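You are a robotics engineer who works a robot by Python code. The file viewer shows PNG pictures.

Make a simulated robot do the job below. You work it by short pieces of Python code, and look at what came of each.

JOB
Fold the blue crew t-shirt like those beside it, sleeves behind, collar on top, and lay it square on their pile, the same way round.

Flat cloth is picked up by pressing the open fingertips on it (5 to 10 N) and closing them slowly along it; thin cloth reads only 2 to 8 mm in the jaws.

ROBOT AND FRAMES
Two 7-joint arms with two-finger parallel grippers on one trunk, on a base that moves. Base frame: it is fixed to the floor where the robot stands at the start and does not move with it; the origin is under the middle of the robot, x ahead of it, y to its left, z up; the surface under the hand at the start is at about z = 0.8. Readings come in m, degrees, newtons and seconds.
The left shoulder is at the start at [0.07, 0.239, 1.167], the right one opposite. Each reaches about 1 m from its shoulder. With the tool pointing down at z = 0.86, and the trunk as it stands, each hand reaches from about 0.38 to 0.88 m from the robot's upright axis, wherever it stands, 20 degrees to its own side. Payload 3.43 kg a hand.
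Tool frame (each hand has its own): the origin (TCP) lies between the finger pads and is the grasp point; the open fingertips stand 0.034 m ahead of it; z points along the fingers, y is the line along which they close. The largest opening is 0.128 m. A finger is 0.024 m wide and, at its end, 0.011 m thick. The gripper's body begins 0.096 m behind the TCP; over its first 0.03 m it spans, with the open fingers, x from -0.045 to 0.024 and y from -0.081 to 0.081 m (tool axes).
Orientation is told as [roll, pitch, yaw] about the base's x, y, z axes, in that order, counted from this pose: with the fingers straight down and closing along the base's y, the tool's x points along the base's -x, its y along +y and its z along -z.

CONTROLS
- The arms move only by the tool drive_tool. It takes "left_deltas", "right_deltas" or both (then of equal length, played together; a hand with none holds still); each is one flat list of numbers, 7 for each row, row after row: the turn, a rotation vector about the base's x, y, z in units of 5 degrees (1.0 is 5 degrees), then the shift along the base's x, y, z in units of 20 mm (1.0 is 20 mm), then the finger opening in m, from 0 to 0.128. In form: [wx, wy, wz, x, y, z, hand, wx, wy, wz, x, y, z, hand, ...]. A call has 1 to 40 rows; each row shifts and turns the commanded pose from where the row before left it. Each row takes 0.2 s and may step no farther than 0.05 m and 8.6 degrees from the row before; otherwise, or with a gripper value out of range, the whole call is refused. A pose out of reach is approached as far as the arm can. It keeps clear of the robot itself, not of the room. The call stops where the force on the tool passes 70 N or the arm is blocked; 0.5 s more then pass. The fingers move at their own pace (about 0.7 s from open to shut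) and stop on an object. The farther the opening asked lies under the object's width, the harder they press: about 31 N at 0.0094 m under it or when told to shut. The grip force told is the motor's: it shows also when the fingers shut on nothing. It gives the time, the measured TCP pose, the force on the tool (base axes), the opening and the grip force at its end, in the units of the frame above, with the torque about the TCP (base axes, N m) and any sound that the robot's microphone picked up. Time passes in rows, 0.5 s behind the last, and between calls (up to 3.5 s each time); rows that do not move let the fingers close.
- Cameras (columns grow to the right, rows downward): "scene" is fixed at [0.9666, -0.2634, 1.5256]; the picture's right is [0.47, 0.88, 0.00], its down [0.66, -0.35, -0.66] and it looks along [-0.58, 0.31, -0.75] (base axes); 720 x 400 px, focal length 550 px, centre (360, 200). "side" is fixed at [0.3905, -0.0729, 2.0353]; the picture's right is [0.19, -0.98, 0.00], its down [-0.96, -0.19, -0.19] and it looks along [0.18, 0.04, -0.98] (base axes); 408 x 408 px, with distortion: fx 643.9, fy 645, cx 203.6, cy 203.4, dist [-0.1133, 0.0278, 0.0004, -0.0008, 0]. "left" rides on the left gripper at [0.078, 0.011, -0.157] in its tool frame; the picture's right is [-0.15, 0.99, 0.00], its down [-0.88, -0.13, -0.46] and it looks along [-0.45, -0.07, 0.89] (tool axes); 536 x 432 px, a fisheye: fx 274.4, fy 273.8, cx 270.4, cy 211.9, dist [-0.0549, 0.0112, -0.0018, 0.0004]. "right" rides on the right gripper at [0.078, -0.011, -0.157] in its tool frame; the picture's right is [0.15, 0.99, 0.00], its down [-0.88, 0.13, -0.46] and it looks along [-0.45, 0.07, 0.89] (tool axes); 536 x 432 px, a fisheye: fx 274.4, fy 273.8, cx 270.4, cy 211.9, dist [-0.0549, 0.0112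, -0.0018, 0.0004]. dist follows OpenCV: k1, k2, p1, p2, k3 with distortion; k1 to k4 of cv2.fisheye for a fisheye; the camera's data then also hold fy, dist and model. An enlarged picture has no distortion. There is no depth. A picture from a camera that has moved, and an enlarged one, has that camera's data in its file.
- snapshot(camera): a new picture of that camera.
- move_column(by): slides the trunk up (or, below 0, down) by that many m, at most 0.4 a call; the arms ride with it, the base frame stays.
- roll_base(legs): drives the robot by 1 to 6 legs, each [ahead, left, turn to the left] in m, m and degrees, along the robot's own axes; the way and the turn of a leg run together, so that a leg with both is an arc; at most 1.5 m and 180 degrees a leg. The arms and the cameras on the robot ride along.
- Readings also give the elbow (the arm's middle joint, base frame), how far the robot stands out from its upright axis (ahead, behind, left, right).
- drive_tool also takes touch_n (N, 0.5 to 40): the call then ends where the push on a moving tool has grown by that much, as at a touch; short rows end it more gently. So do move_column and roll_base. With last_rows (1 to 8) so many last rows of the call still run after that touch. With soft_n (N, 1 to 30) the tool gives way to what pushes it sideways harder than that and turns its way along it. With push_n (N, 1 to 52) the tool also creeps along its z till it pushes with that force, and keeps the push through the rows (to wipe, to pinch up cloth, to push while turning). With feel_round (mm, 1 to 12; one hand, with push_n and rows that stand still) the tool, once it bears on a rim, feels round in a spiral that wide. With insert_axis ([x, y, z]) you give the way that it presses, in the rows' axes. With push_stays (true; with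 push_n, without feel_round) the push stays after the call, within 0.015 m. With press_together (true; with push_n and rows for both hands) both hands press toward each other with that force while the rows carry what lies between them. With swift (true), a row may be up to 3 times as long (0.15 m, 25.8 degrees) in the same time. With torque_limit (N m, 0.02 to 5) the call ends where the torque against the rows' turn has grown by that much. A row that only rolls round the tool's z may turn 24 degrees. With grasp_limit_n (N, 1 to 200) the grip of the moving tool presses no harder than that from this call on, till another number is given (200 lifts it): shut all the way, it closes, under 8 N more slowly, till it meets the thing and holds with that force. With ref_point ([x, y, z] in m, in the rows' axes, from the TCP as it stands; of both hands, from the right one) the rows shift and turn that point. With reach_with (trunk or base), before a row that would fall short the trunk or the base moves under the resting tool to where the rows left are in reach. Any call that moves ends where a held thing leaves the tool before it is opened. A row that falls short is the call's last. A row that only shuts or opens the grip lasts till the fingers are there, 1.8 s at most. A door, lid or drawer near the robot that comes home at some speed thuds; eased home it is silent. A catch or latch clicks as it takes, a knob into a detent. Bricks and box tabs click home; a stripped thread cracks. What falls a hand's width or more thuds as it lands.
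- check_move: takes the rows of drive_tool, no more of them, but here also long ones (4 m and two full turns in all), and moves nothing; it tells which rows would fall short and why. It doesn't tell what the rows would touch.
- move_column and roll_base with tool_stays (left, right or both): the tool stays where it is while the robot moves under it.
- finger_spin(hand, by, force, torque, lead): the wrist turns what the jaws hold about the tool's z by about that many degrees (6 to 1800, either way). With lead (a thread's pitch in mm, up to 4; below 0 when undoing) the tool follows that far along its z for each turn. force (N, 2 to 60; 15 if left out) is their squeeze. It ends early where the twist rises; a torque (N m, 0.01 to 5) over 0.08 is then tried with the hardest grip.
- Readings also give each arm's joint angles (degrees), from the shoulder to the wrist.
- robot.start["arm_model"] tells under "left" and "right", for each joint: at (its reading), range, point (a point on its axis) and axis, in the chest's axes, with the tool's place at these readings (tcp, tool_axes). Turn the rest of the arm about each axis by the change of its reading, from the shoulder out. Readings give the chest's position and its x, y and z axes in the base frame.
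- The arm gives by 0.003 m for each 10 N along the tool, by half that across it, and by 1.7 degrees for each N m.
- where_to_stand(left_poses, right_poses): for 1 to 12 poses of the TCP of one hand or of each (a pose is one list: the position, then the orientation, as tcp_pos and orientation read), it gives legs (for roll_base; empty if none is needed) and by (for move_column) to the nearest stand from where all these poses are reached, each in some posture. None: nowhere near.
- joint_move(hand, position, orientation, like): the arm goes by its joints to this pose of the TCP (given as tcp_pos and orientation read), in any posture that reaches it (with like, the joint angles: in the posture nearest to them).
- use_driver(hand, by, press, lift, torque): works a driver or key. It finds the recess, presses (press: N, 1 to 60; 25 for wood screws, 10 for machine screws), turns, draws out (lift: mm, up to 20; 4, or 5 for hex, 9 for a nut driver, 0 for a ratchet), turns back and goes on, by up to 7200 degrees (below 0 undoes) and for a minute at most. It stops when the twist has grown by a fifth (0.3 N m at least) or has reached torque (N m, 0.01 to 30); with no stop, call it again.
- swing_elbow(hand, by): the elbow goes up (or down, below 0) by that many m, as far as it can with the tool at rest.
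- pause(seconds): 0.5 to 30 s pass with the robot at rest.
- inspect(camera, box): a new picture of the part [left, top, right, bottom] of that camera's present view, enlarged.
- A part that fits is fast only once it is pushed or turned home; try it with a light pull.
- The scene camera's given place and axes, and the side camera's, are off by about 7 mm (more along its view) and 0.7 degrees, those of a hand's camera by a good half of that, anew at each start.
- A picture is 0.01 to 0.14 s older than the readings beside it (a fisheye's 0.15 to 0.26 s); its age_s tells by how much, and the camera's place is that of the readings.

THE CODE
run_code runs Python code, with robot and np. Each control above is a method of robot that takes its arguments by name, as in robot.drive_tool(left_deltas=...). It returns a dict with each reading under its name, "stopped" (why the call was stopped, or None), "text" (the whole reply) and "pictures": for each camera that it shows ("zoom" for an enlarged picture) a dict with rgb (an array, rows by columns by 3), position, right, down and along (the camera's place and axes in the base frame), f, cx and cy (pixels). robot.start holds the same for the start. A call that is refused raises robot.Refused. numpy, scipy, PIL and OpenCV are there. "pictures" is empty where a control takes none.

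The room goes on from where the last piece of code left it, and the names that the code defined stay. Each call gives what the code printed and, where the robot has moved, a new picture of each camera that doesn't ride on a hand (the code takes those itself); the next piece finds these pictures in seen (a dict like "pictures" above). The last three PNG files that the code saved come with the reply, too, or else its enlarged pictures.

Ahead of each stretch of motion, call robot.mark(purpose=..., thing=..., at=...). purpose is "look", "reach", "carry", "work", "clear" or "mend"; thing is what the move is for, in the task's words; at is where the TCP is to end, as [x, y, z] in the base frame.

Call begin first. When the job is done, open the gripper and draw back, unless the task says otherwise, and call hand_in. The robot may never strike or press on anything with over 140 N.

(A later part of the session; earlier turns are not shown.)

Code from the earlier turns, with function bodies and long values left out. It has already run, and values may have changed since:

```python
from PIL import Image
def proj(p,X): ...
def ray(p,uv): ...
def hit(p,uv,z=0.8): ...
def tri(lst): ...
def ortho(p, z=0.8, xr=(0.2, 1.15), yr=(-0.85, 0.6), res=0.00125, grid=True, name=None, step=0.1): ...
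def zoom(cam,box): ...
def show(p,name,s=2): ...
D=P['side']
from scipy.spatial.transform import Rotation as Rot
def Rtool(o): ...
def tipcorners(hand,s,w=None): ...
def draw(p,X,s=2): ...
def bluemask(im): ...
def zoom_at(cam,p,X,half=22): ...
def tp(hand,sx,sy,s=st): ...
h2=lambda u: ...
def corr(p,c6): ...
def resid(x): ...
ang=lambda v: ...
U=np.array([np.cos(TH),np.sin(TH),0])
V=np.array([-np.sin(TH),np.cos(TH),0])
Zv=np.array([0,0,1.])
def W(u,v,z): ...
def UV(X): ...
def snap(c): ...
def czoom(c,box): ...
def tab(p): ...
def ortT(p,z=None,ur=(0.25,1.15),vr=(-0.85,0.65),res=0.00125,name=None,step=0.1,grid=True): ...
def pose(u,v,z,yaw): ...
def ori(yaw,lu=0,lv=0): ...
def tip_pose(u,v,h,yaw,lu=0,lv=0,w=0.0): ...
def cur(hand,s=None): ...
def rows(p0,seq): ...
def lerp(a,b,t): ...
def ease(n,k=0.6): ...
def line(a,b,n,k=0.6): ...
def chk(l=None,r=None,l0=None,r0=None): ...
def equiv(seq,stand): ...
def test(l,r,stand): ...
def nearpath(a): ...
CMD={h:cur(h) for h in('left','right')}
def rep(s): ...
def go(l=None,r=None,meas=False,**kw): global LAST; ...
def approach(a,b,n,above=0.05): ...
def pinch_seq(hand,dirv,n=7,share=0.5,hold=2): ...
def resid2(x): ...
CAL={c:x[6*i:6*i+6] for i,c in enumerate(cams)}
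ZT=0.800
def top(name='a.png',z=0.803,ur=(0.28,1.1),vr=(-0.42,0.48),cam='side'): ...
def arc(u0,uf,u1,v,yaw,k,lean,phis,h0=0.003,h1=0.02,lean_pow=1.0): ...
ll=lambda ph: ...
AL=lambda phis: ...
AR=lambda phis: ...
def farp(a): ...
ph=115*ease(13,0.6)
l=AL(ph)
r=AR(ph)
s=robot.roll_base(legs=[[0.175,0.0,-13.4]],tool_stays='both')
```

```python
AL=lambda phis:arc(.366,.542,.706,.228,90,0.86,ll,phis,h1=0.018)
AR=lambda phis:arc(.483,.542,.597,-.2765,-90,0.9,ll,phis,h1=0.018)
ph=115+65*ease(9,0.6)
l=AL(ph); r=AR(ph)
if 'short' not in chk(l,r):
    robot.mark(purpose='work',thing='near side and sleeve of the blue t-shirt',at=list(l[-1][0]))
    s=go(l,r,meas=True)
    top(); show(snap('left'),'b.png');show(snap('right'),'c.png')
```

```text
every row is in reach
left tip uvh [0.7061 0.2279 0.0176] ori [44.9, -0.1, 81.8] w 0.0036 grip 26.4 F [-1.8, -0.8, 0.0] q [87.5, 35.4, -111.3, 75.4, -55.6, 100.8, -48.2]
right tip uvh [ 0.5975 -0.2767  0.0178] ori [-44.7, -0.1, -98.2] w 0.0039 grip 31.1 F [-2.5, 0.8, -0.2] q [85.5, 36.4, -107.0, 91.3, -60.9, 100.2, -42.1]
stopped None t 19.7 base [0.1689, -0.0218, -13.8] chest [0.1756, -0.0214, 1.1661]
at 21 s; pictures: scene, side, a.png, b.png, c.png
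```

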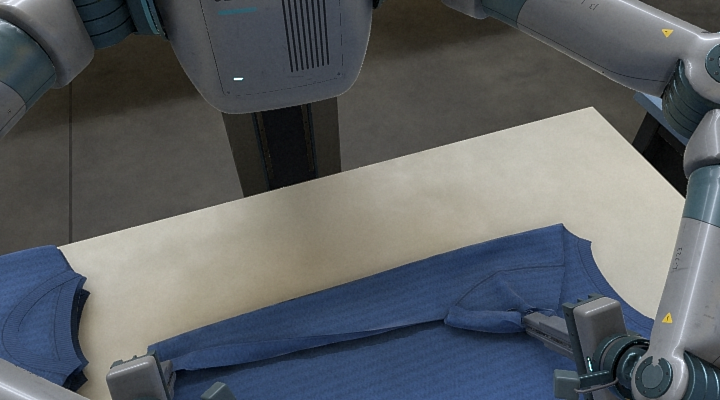

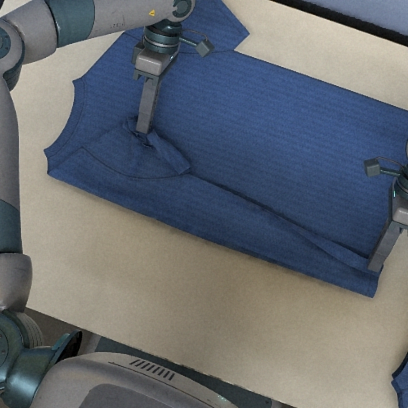

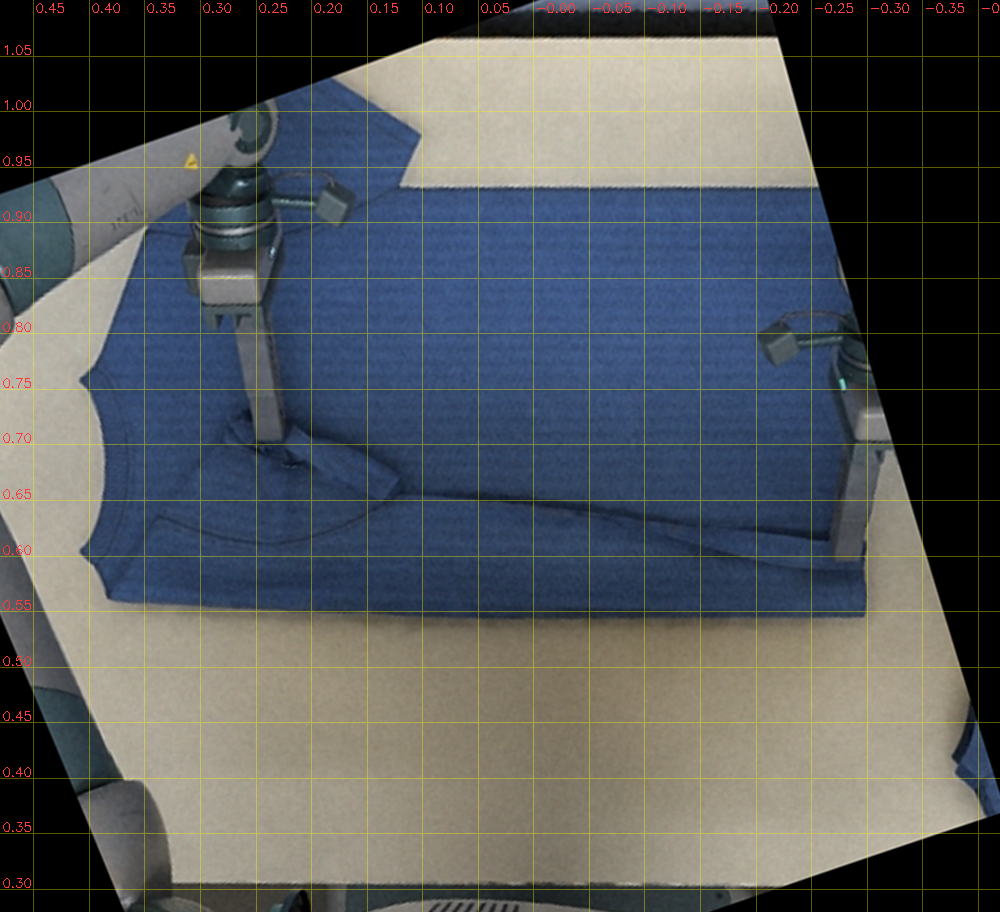

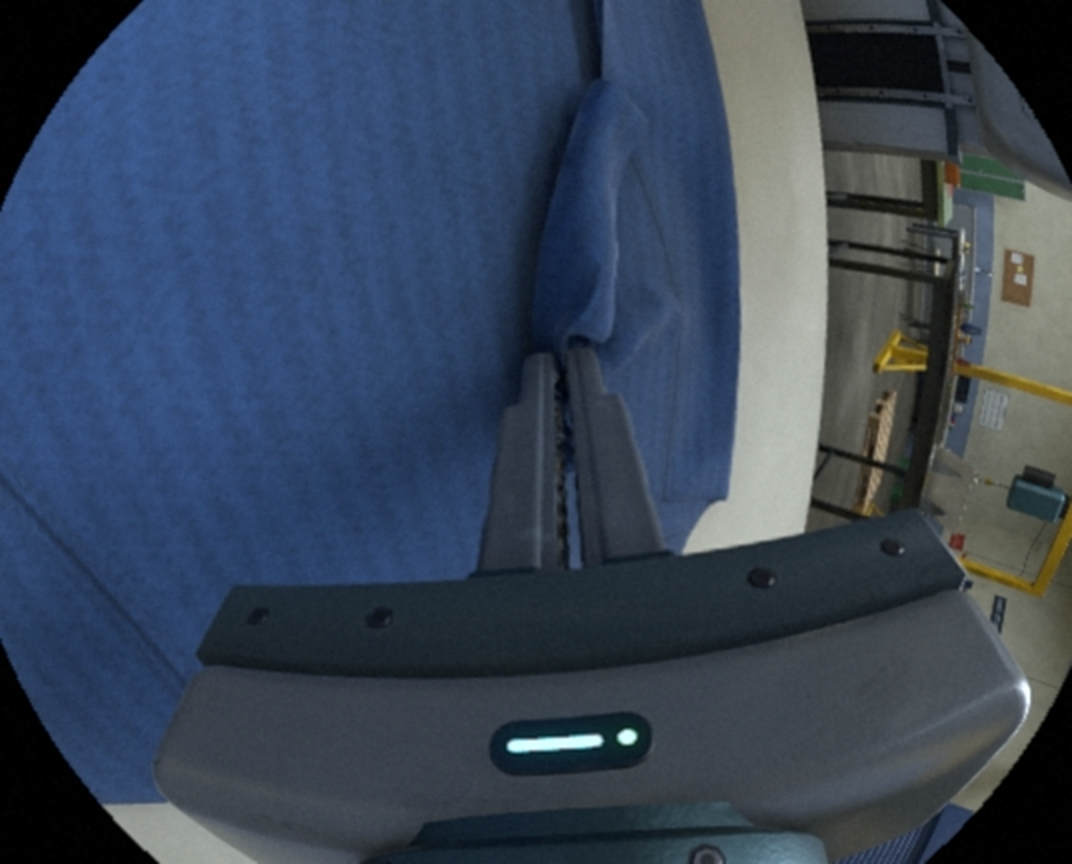

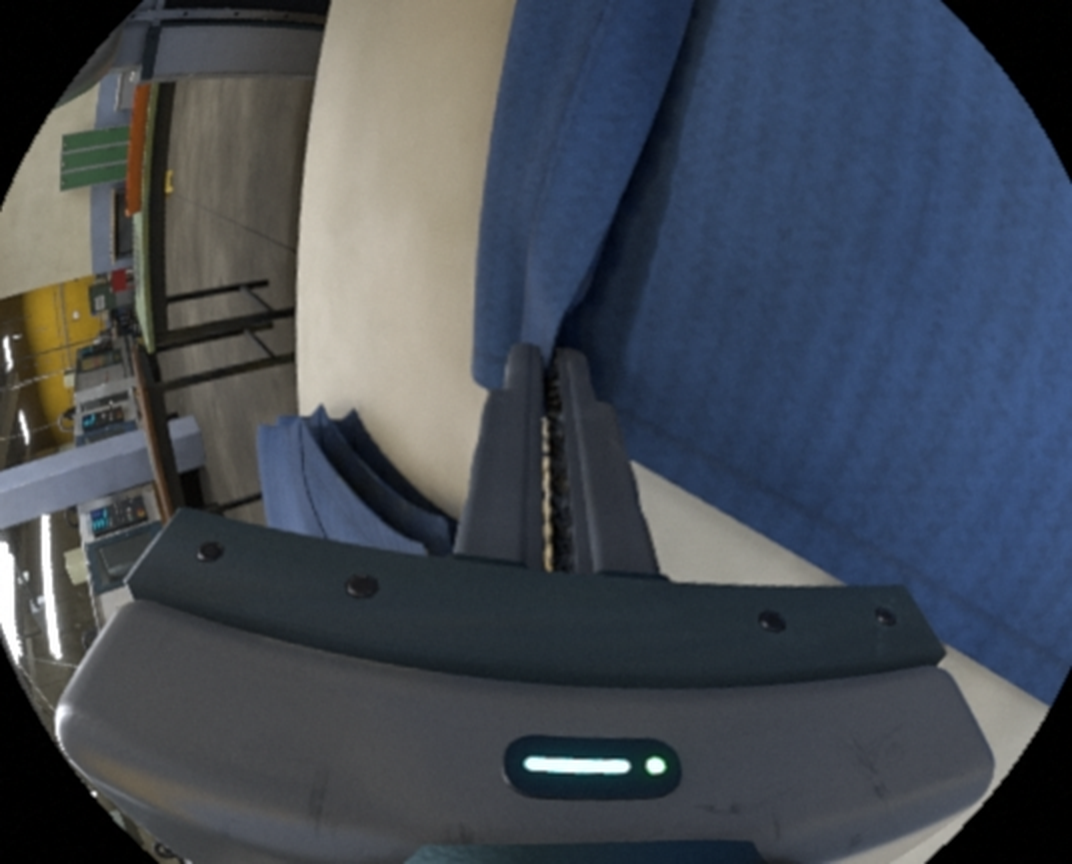

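```python
def release(hand,d,lean,wo=0.03,fw=0.06):
    "open with the lower finger at rest, then slide off along d (unit, level)"
    p,r,w=CMD[hand]; a=np.radians(lean); up=-d*np.cos(a)+Zv*np.sin(a)
    seq=[(p+up*(x-0.004)/2,r,x) for x in (wo*0.5,wo,wo)]
    p1=seq[-1][0]
    seq+=[(p1+d*fw*t+Zv*0.012*t*t,r,wo) for t in (0.12,0.3,0.52,0.76,1)]
    return seq
l=release('left',U,45); r=release('right',U,45)
l+=line(l[-1],tip_pose(.86,.228,.075,90,10,w=.04),6,0.3); r+=line(r[-1],tip_pose(.79,-.277,.075,-90,10,w=.038),6,0.3)
if 'short' not in chk(l,r):
    robot.mark(purpose='clear',thing='near side and sleeve of the blue t-shirt',at=list(l[-1][0]))
    s=go(l,r)
    top(); PL=snap('left');PR=snap('right'); show(PL,'b.png');show(PR,'c.png')
```

```text
every row is in reach
left tip uvh [0.8609 0.2279 0.0749] ori [9.9, -0.2, 81.5] w 0.0396 grip 0.1 F [-1.2, -0.1, -0.2] q [99.2, 36.5, -110.3, 77.7, -72.8, 84.4, -47.2]
right tip uvh [ 0.7903 -0.2779  0.0746] ori [-10.0, -0.1, -98.4] w 0.0369 grip 0.1 F [-0.8, 0.3, -0.2] q [95.9, 33.8, -103.6, 84.3, -77.4, 87.5, -46.6]
stopped None t 28.6 base [0.1689, -0.0218, -13.8] chest [0.1759, -0.0214, 1.1662]
at 29 s; pictures: scene, side, a.png, b.png, c.png
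```

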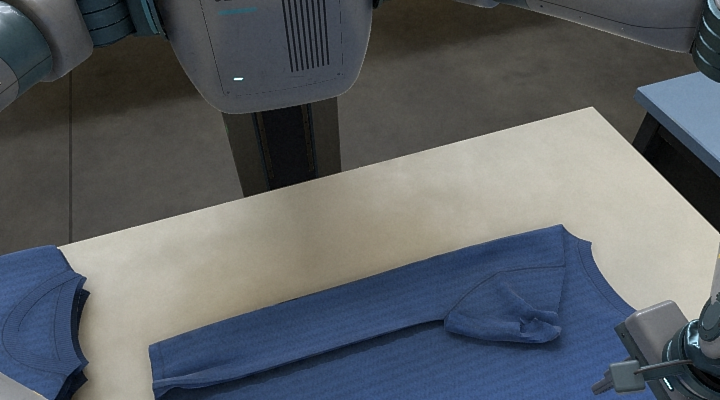

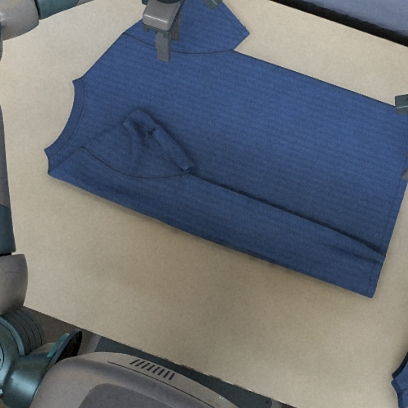

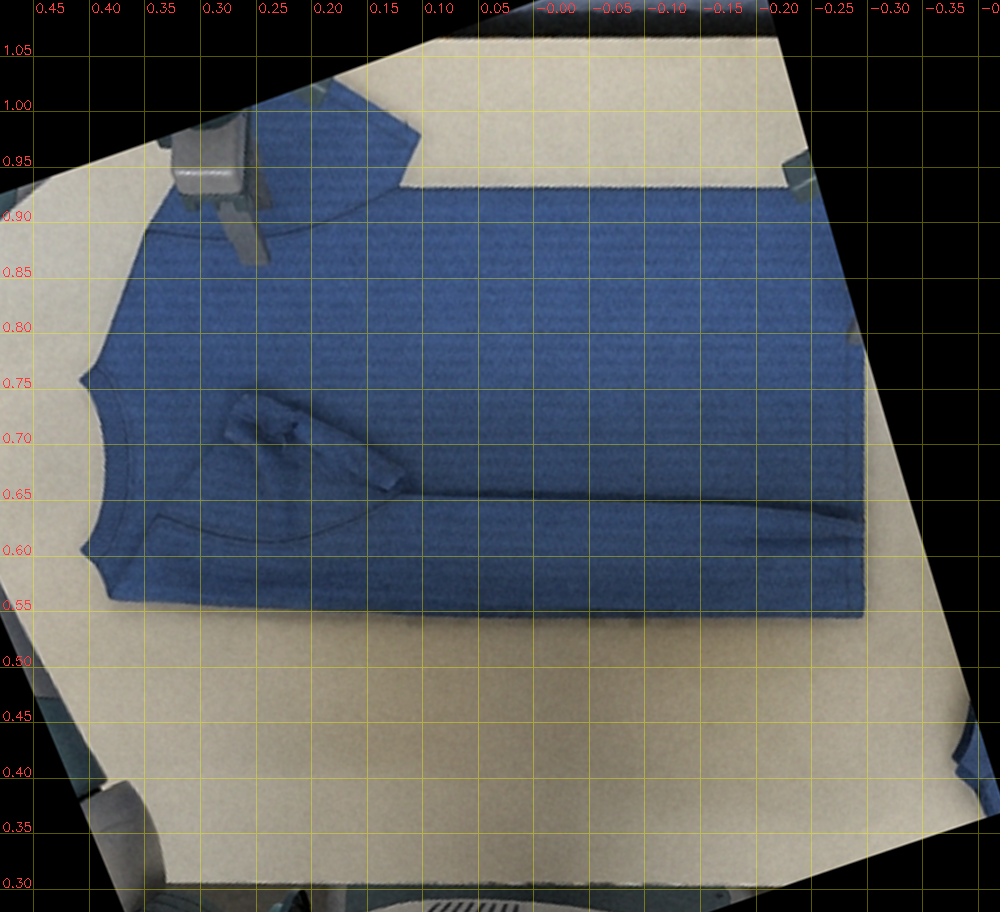

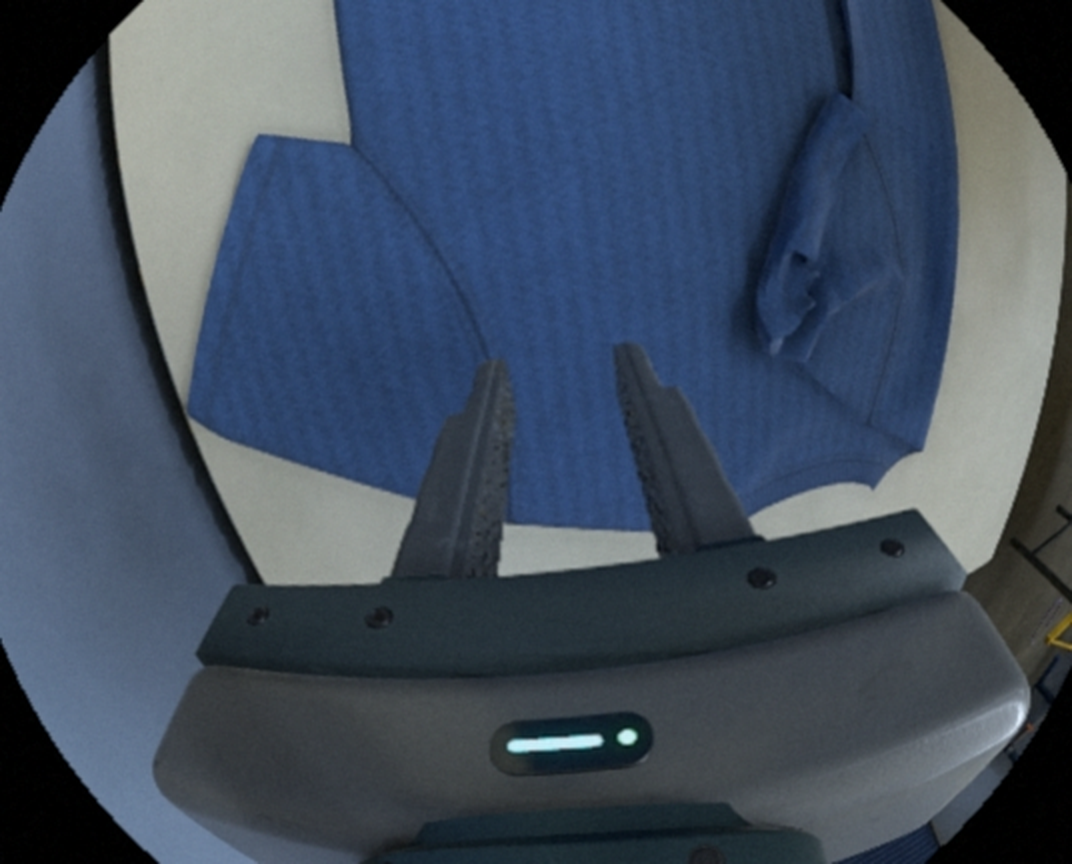

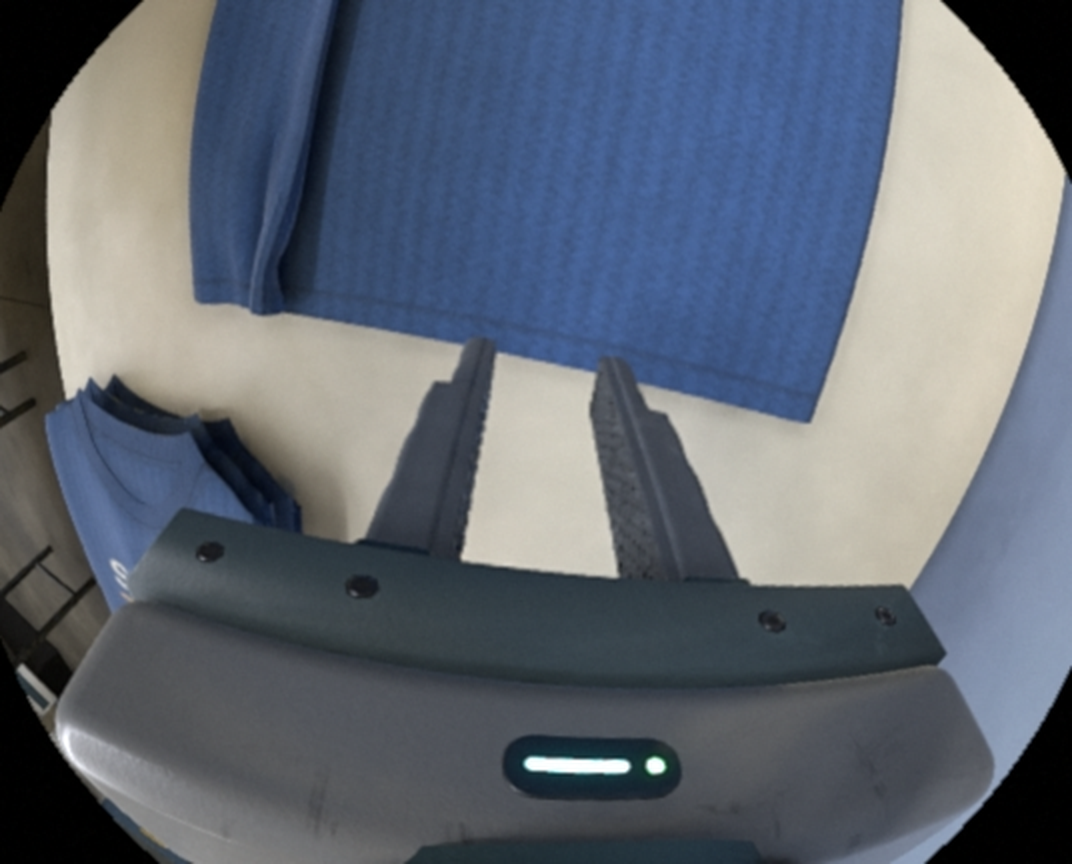

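```python
za=czoom('left',[350,30,470,220]); show(za,'a.png')
zb=czoom('scene',[430,250,590,360]); show(zb,'b.png')
zc=czoom('right',[80,70,190,180]); show(zc,'c.png')
# shadow line on the wall from two cameras
def shadow_plane(p,pts):
    return [(UV(p['position']),UV(ray(p,u))) for u in pts]
A=shadow_plane(PL,[(49,20),(51,60),(69,150),(98,230)]); B=shadow_plane(corr(D,CAL['side']),[(330,14),(370,27),(400,37)])
for a in A:
    for b in B[1:2]:
        M=np.array([[a[1][0],-b[1][0]],[a[1][2],-b[1][2]]]); t=np.linalg.solve(M,[b[0][0]-a[0][0],b[0][2]-a[0][2]]); print((a[0]+t[0]*a[1]).round(3),a[1][2]/a[1][0],b[1][2]/b[1][0])
print(UV(PL['position']))
```

```text
[ 1.13  -0.055  0.715] -1.4518948404638181 -1.795823951401195
[1.126 0.019 0.722] -1.4460444814974804 -1.795823951401195
[1.132 0.162 0.712] -1.4544096194890583 -1.795823951401195
[1.135 0.299 0.707] -1.458473161000416 -1.795823951401195
[0.88940157 0.14683041 1.06480602]
at 29 s; pictures: a.png, b.png, c.png
```

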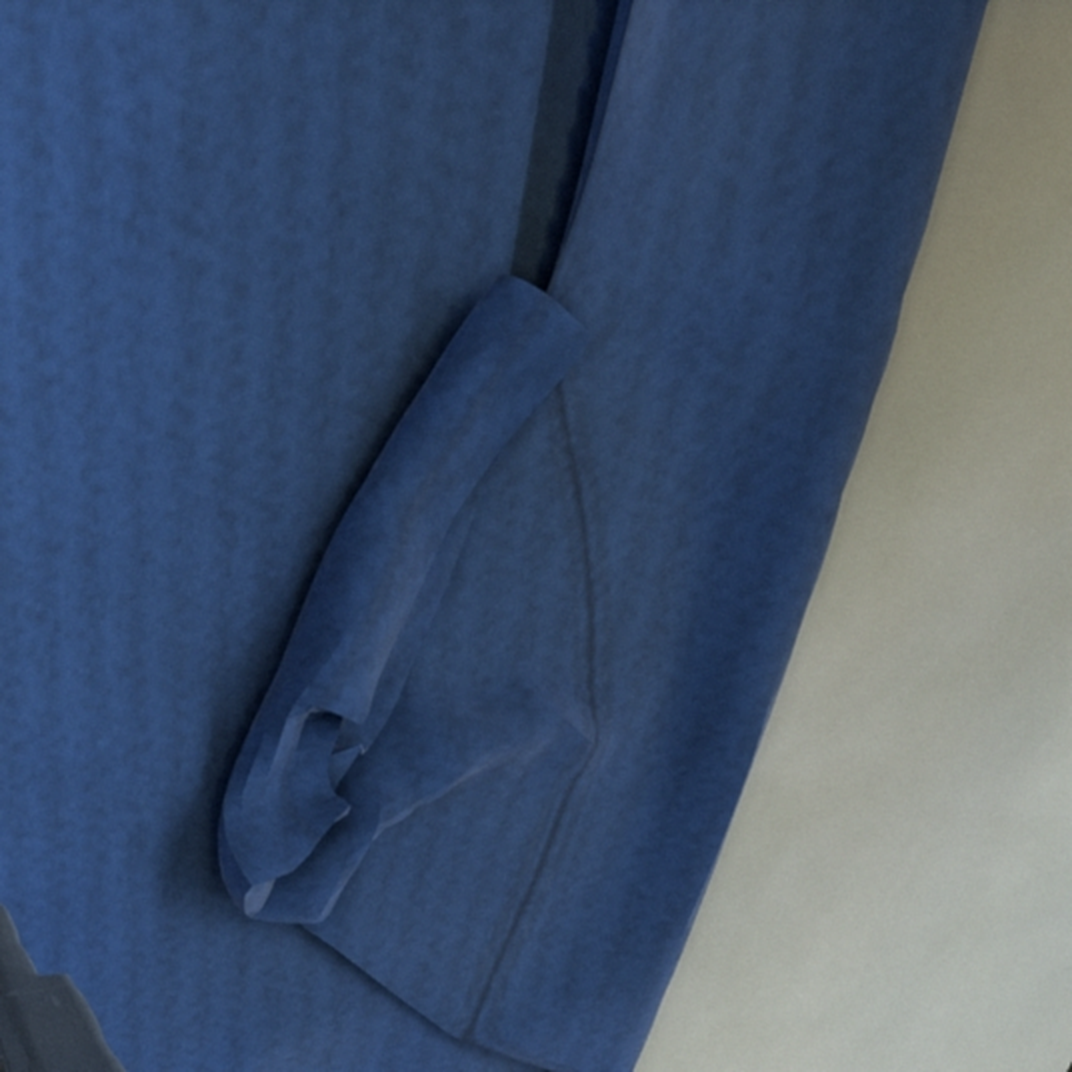

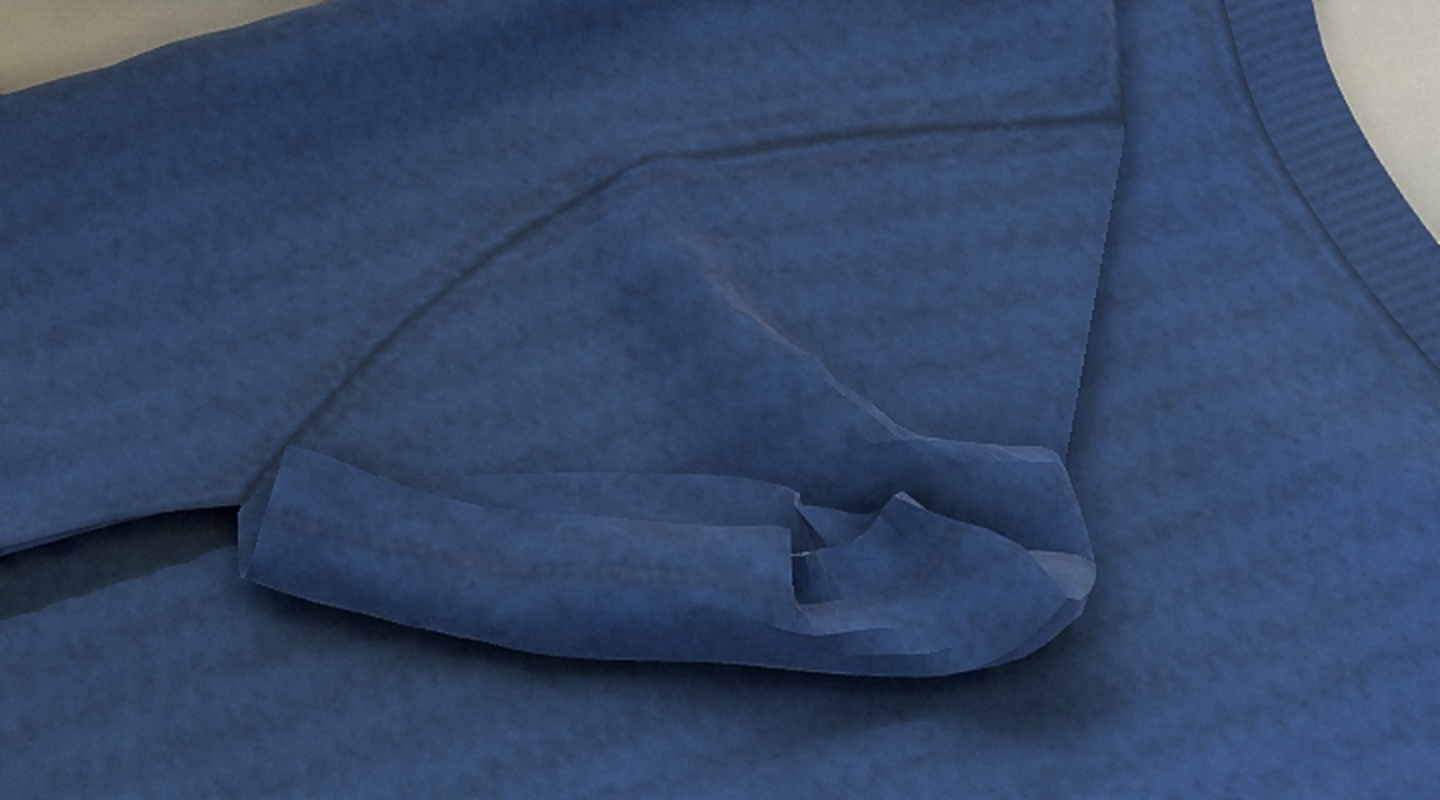

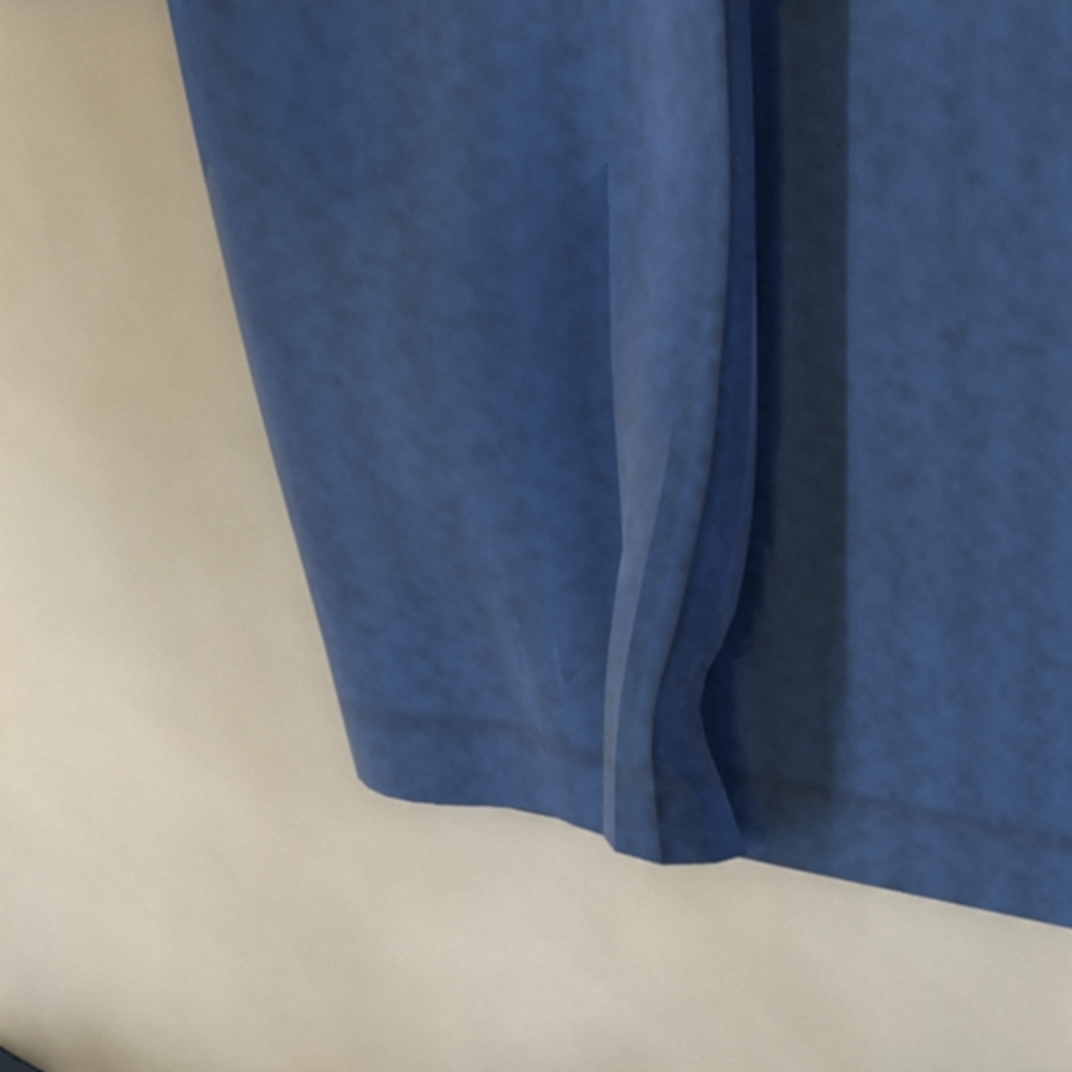

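```python
zs=czoom('side',[100,90,210,200])
i1=ortT(zs,z=0.815,ur=(0.58,0.8),vr=(0.08,0.32),res=0.0004,step=0.02)
i2=ortT(zb,z=0.815,ur=(0.58,0.8),vr=(0.08,0.32),res=0.0004,step=0.02)
i3=ortT(za,z=0.815,ur=(0.58,0.8),vr=(0.08,0.32),res=0.0004,step=0.02)
Image.fromarray(np.hstack([i1,i3])).save('a.png'); Image.fromarray(i2).save('b.png')
for n,(a,b) in {'lowcorner':((585,328),(291,447)),'tip':((349,812),(902,492)),'notch':((360,722),(788,528)),'notch2':((364,749),(797,493)),'sh':((322,922),(1055,449)),'seam':((467,1038),(1122,122)),'pit':((548,290),(240,507))}.items():
    X,e=tri([(za,h2(a)),(zb,h2(b))]); print(n,UV(X).round(4),e)
```

```text
lowcorner [0.6545 0.1245 0.8223] [array([5.3, 3.4]), array([-2.8,  7.3])]
tip [0.7014 0.2359 0.8172] [array([1.5, 2.1]), array([-2.4,  3.2])]
notch [0.7016 0.2098 0.8185] [array([2.4, 2.5]), array([-2.5,  4.5])]
notch2 [0.6905 0.221  0.8068] [array([2.2, 2.4]), array([-2.7,  4.3])]
sh [0.6989 0.2756 0.8063] [array([0.9, 2.1]), array([-2.9,  2.5])]
seam [0.6331 0.3362 0.8026] [array([0.1, 1.7]), array([-2.9,  1.3])]
pit [0.6572 0.1138 0.8112] [array([3.8, 2.2]), array([-1.8,  5.3])]
at 29 s; pictures: a.png, b.png
```

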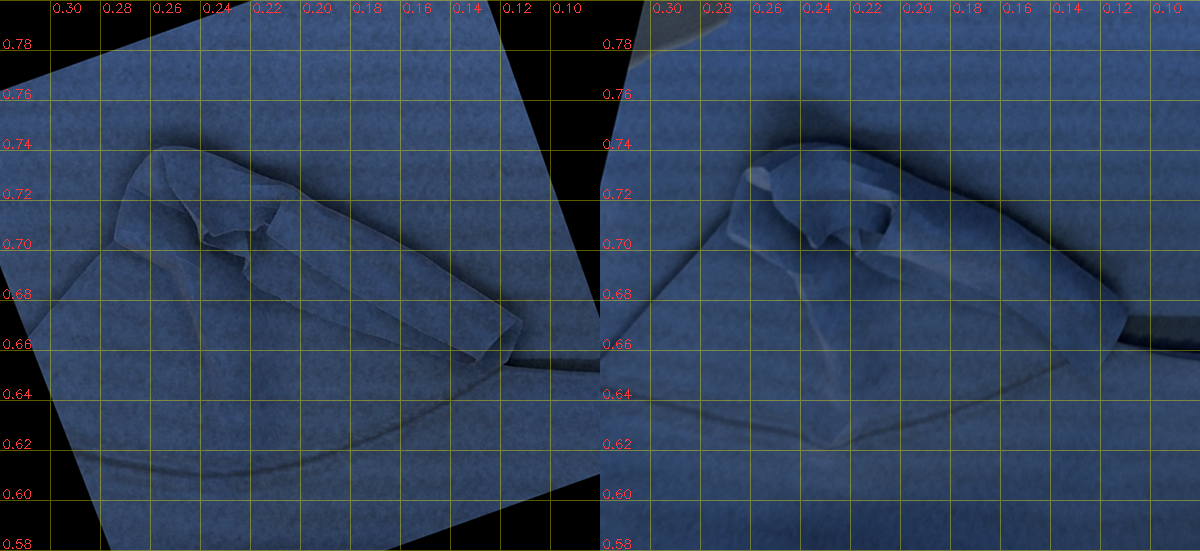

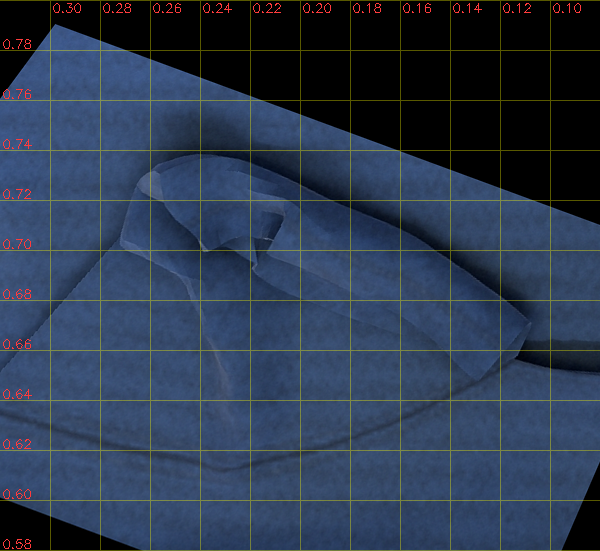

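```python
def ori2(yaw,tilt):
    "yaw in table axes; tilt about the tool's own x so that the finger on the side d is raised"
    return Rot.from_euler('z',yaw-8.4,degrees=True)
def stroke_pose(u,v,h,yaw,d,tilt,w):
    ax=np.cross(d,Zv); r=Rot.from_rotvec(np.radians(tilt)*ax)*Rot.from_euler('z',yaw-8.4,degrees=True)
    return (W(u,v,ZT+h)+r.apply([0,0,0.034]),r,w)
dL=np.cos(np.radians(25))*U-np.sin(np.radians(25))*V; dR=U
ml=stroke_pose(.660,.222,.013,65,dL,2.5,.013); mr=stroke_pose(.578,-.275,.016,-90,dR,2.5,.013)
print(ml[1].apply(dL)@Zv, mr[1].apply(dR)@Zv)
l=approach(CMD['left'],ml,10,0.065); r=approach(CMD['right'],mr,10,0.06)
if 'short' not in chk(l,r):
    robot.mark(purpose='mend',thing='turned-back cuff and hem ridge of the blue t-shirt',at=list(ml[0]))
    s=go(l,r)
    s=go([CMD['left']]*6,[CMD['right']]*6,push_n=3)
    show(czoom('left',[170,80,390,260]),'a.png');show(czoom('right',[170,80,390,260]),'b.png')
```

```text
0.024011632638924262 -0.006372052210365282
every row is in reach
left tip uvh [0.6601 0.2217 0.013 ] ori [-2.5, 0.0, 56.7] w 0.0114 grip 0.1 F [-0.1, -0.2, 0.7] q [97.5, 53.9, -115.0, 130.0, -101.3, 71.3, -32.5]
right tip uvh [ 0.5785 -0.2757  0.0156] ori [2.6, -0.2, -98.3] w 0.012 grip 0.1 F [0.4, -0.5, 0.6] q [92.2, 53.4, -108.8, 136.6, -104.6, 77.0, -10.3]
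stopped None t 31.3 base [0.1689, -0.0218, -13.8] chest [0.1743, -0.0212, 1.1665]
left tip uvh [0.6597 0.2216 0.0083] ori [-2.5, 0.0, 56.7] w 0.0114 grip 0.0 F [0.2, -0.2, 0.5] q [97.0, 53.8, -115.1, 129.9, -102.0, 71.0, -32.3]
right tip uvh [ 0.5786 -0.276   0.0114] ori [2.6, -0.2, -98.3] w 0.012 grip 0.1 F [0.1, -0.1, 0.8] q [91.7, 53.3, -109.0, 136.4, -105.1, 76.8, -10.4]
stopped None t 32.9 base [0.1689, -0.0218, -13.8] chest [0.1743, -0.0211, 1.1665]
at 33 s; pictures: scene, side, a.png, b.png
```

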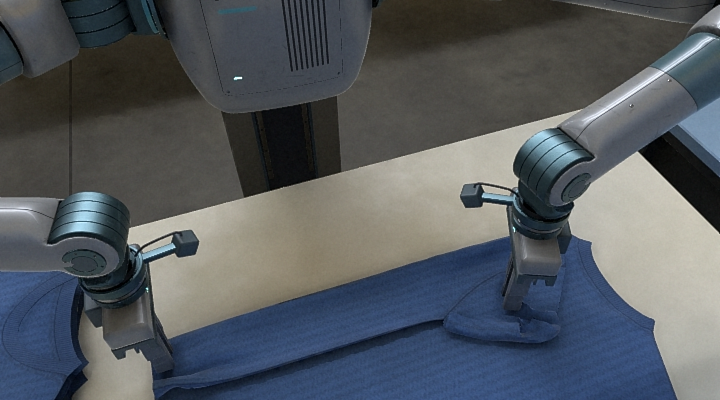

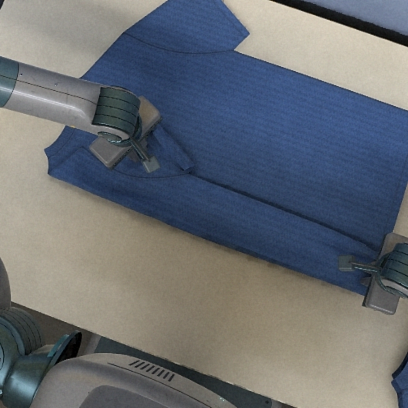

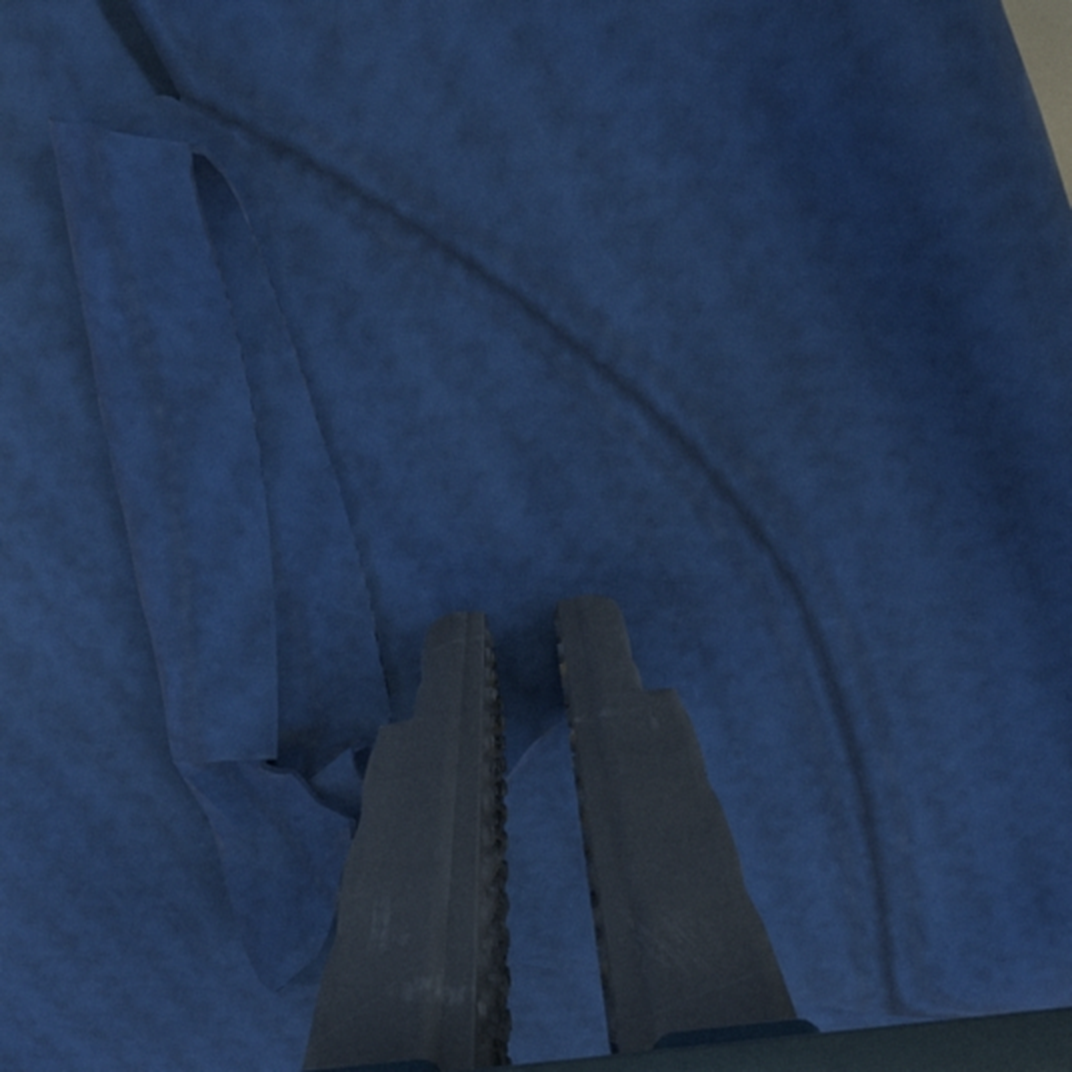

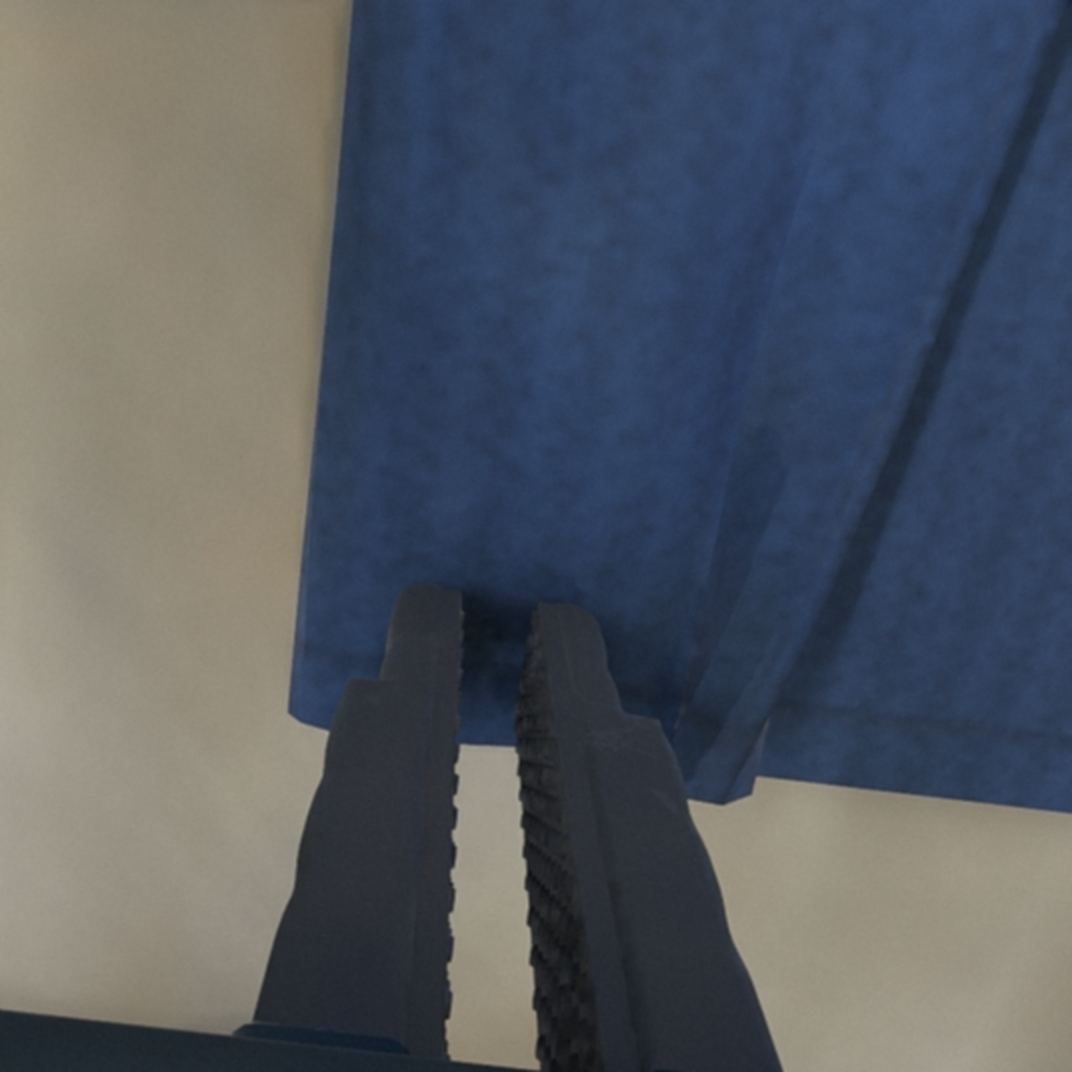

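```python
def spread(p0,d,tilt,w1,n):
    dd=d*np.cos(np.radians(tilt))+Zv*np.sin(np.radians(tilt))
    return [(p0[0]+dd*(w-p0[2])/2,p0[1],w) for w in np.linspace(p0[2],w1,n+1)[1:]]
ml=stroke_pose(.660,.222,.0035,65,dL,2.5,.013); mr=stroke_pose(.578,-.275,.0038,-90,dR,2.5,.013)
l=line(cur('left'),ml,2)+[ml]; r=line(cur('right'),mr,2)+[mr]
l=[(a,b,.013) for a,b,c in l]; r=[(a,b,.013) for a,b,c in r]
l+=spread(ml,dL,2.5,.115,10); r+=spread(mr,dR,2.5,.085,10)
robot.mark(purpose='mend',thing='turned-back cuff and hem ridge of the blue t-shirt',at=list(l[-1][0]))
s=go(l,r,meas=True)
show(czoom('left',[150,60,410,260]),'a.png');show(czoom('right',[170,80,390,260]),'b.png')
```

```text
left tip uvh [0.7064 0.2011 0.0065] ori [-2.0, 0.1, 56.4] w 0.1155 grip 0.3 F [-2.0, 0.6, 4.0] q [95.9, 48.8, -113.1, 120.9, -98.1, 70.7, -37.2]
right tip uvh [ 0.6142 -0.2744  0.0058] ori [2.5, -0.1, -98.6] w 0.0852 grip 0.0 F [-0.2, -0.2, 0.5] q [90.9, 51.2, -107.8, 130.0, -103.5, 76.0, -14.3]
stopped None t 35.9 base [0.1689, -0.0218, -13.8] chest [0.1741, -0.0213, 1.1665]
at 36 s; pictures: scene, side, a.png, b.png
```

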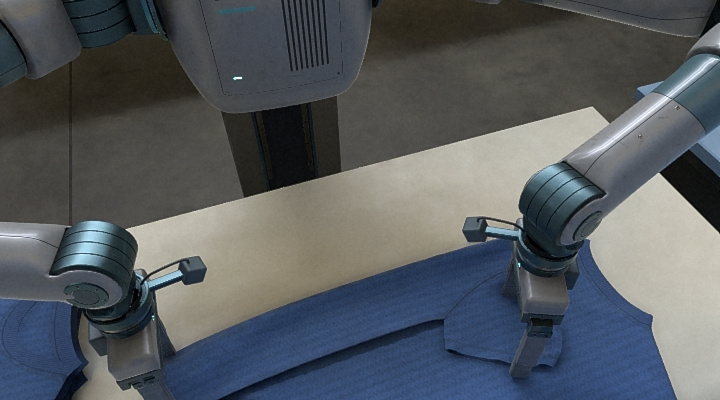

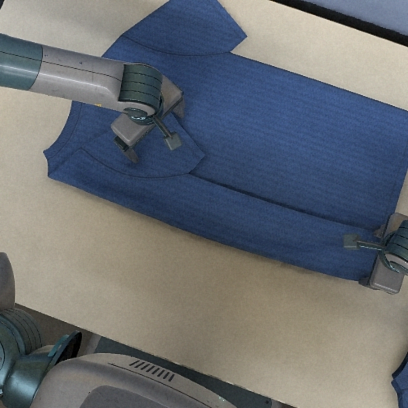

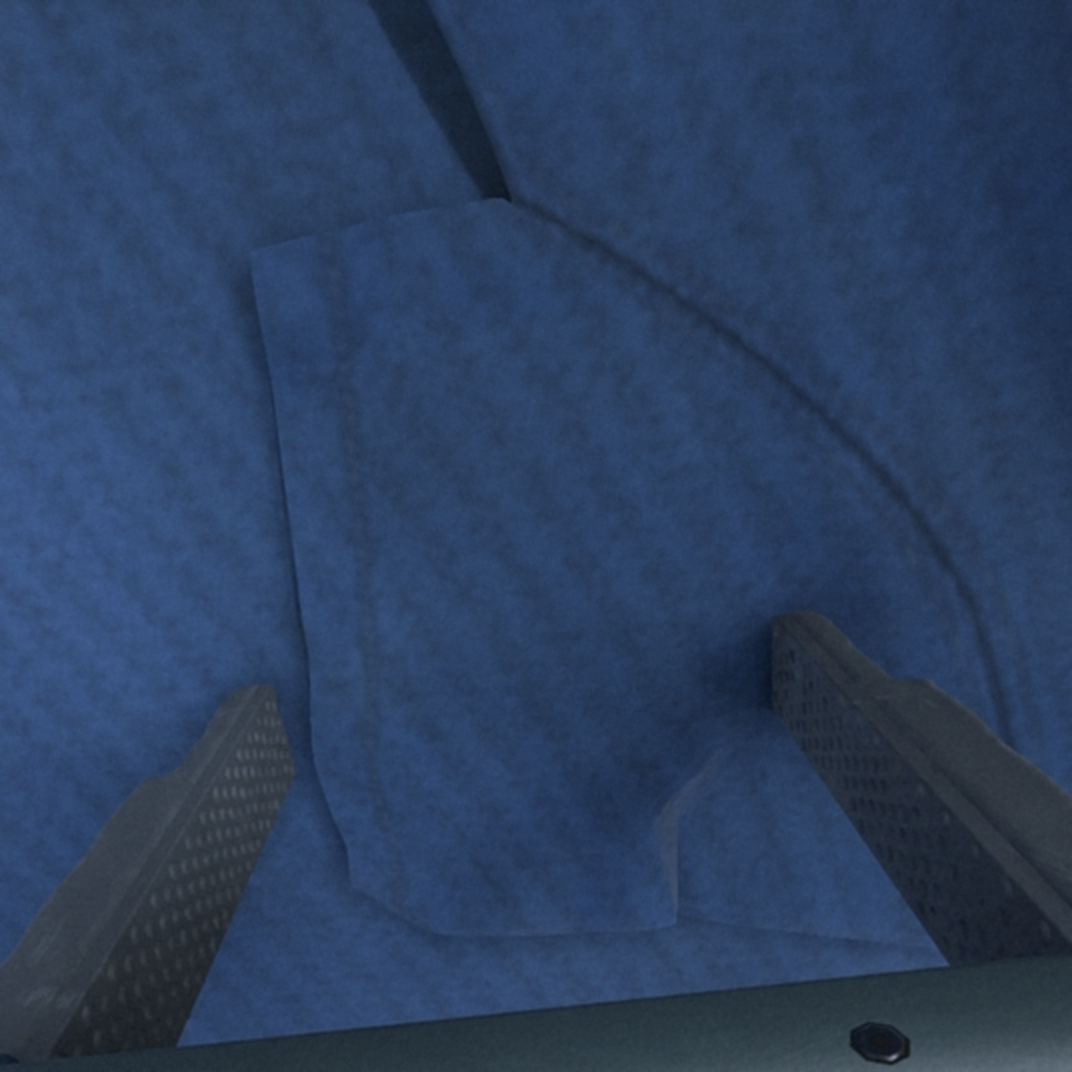

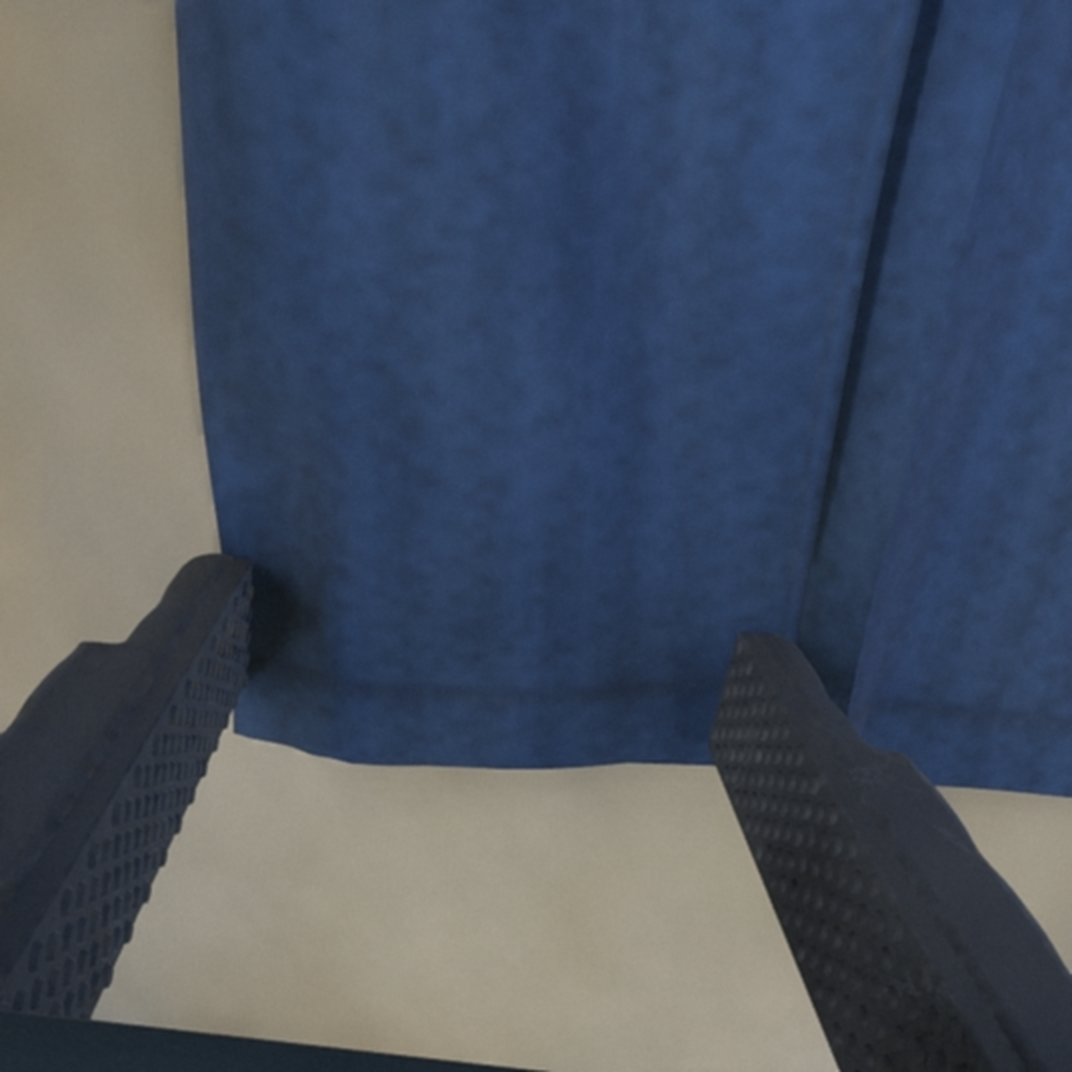

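```python
top()
pr=snap('right'); ortT(pr,z=0.805,ur=(0.45,0.98),vr=(-0.36,0.1),res=0.0006,name='b.png',step=0.05); show(pr,'c.png')
```

```text
at 36 s; pictures: a.png, b.png, c.png
```

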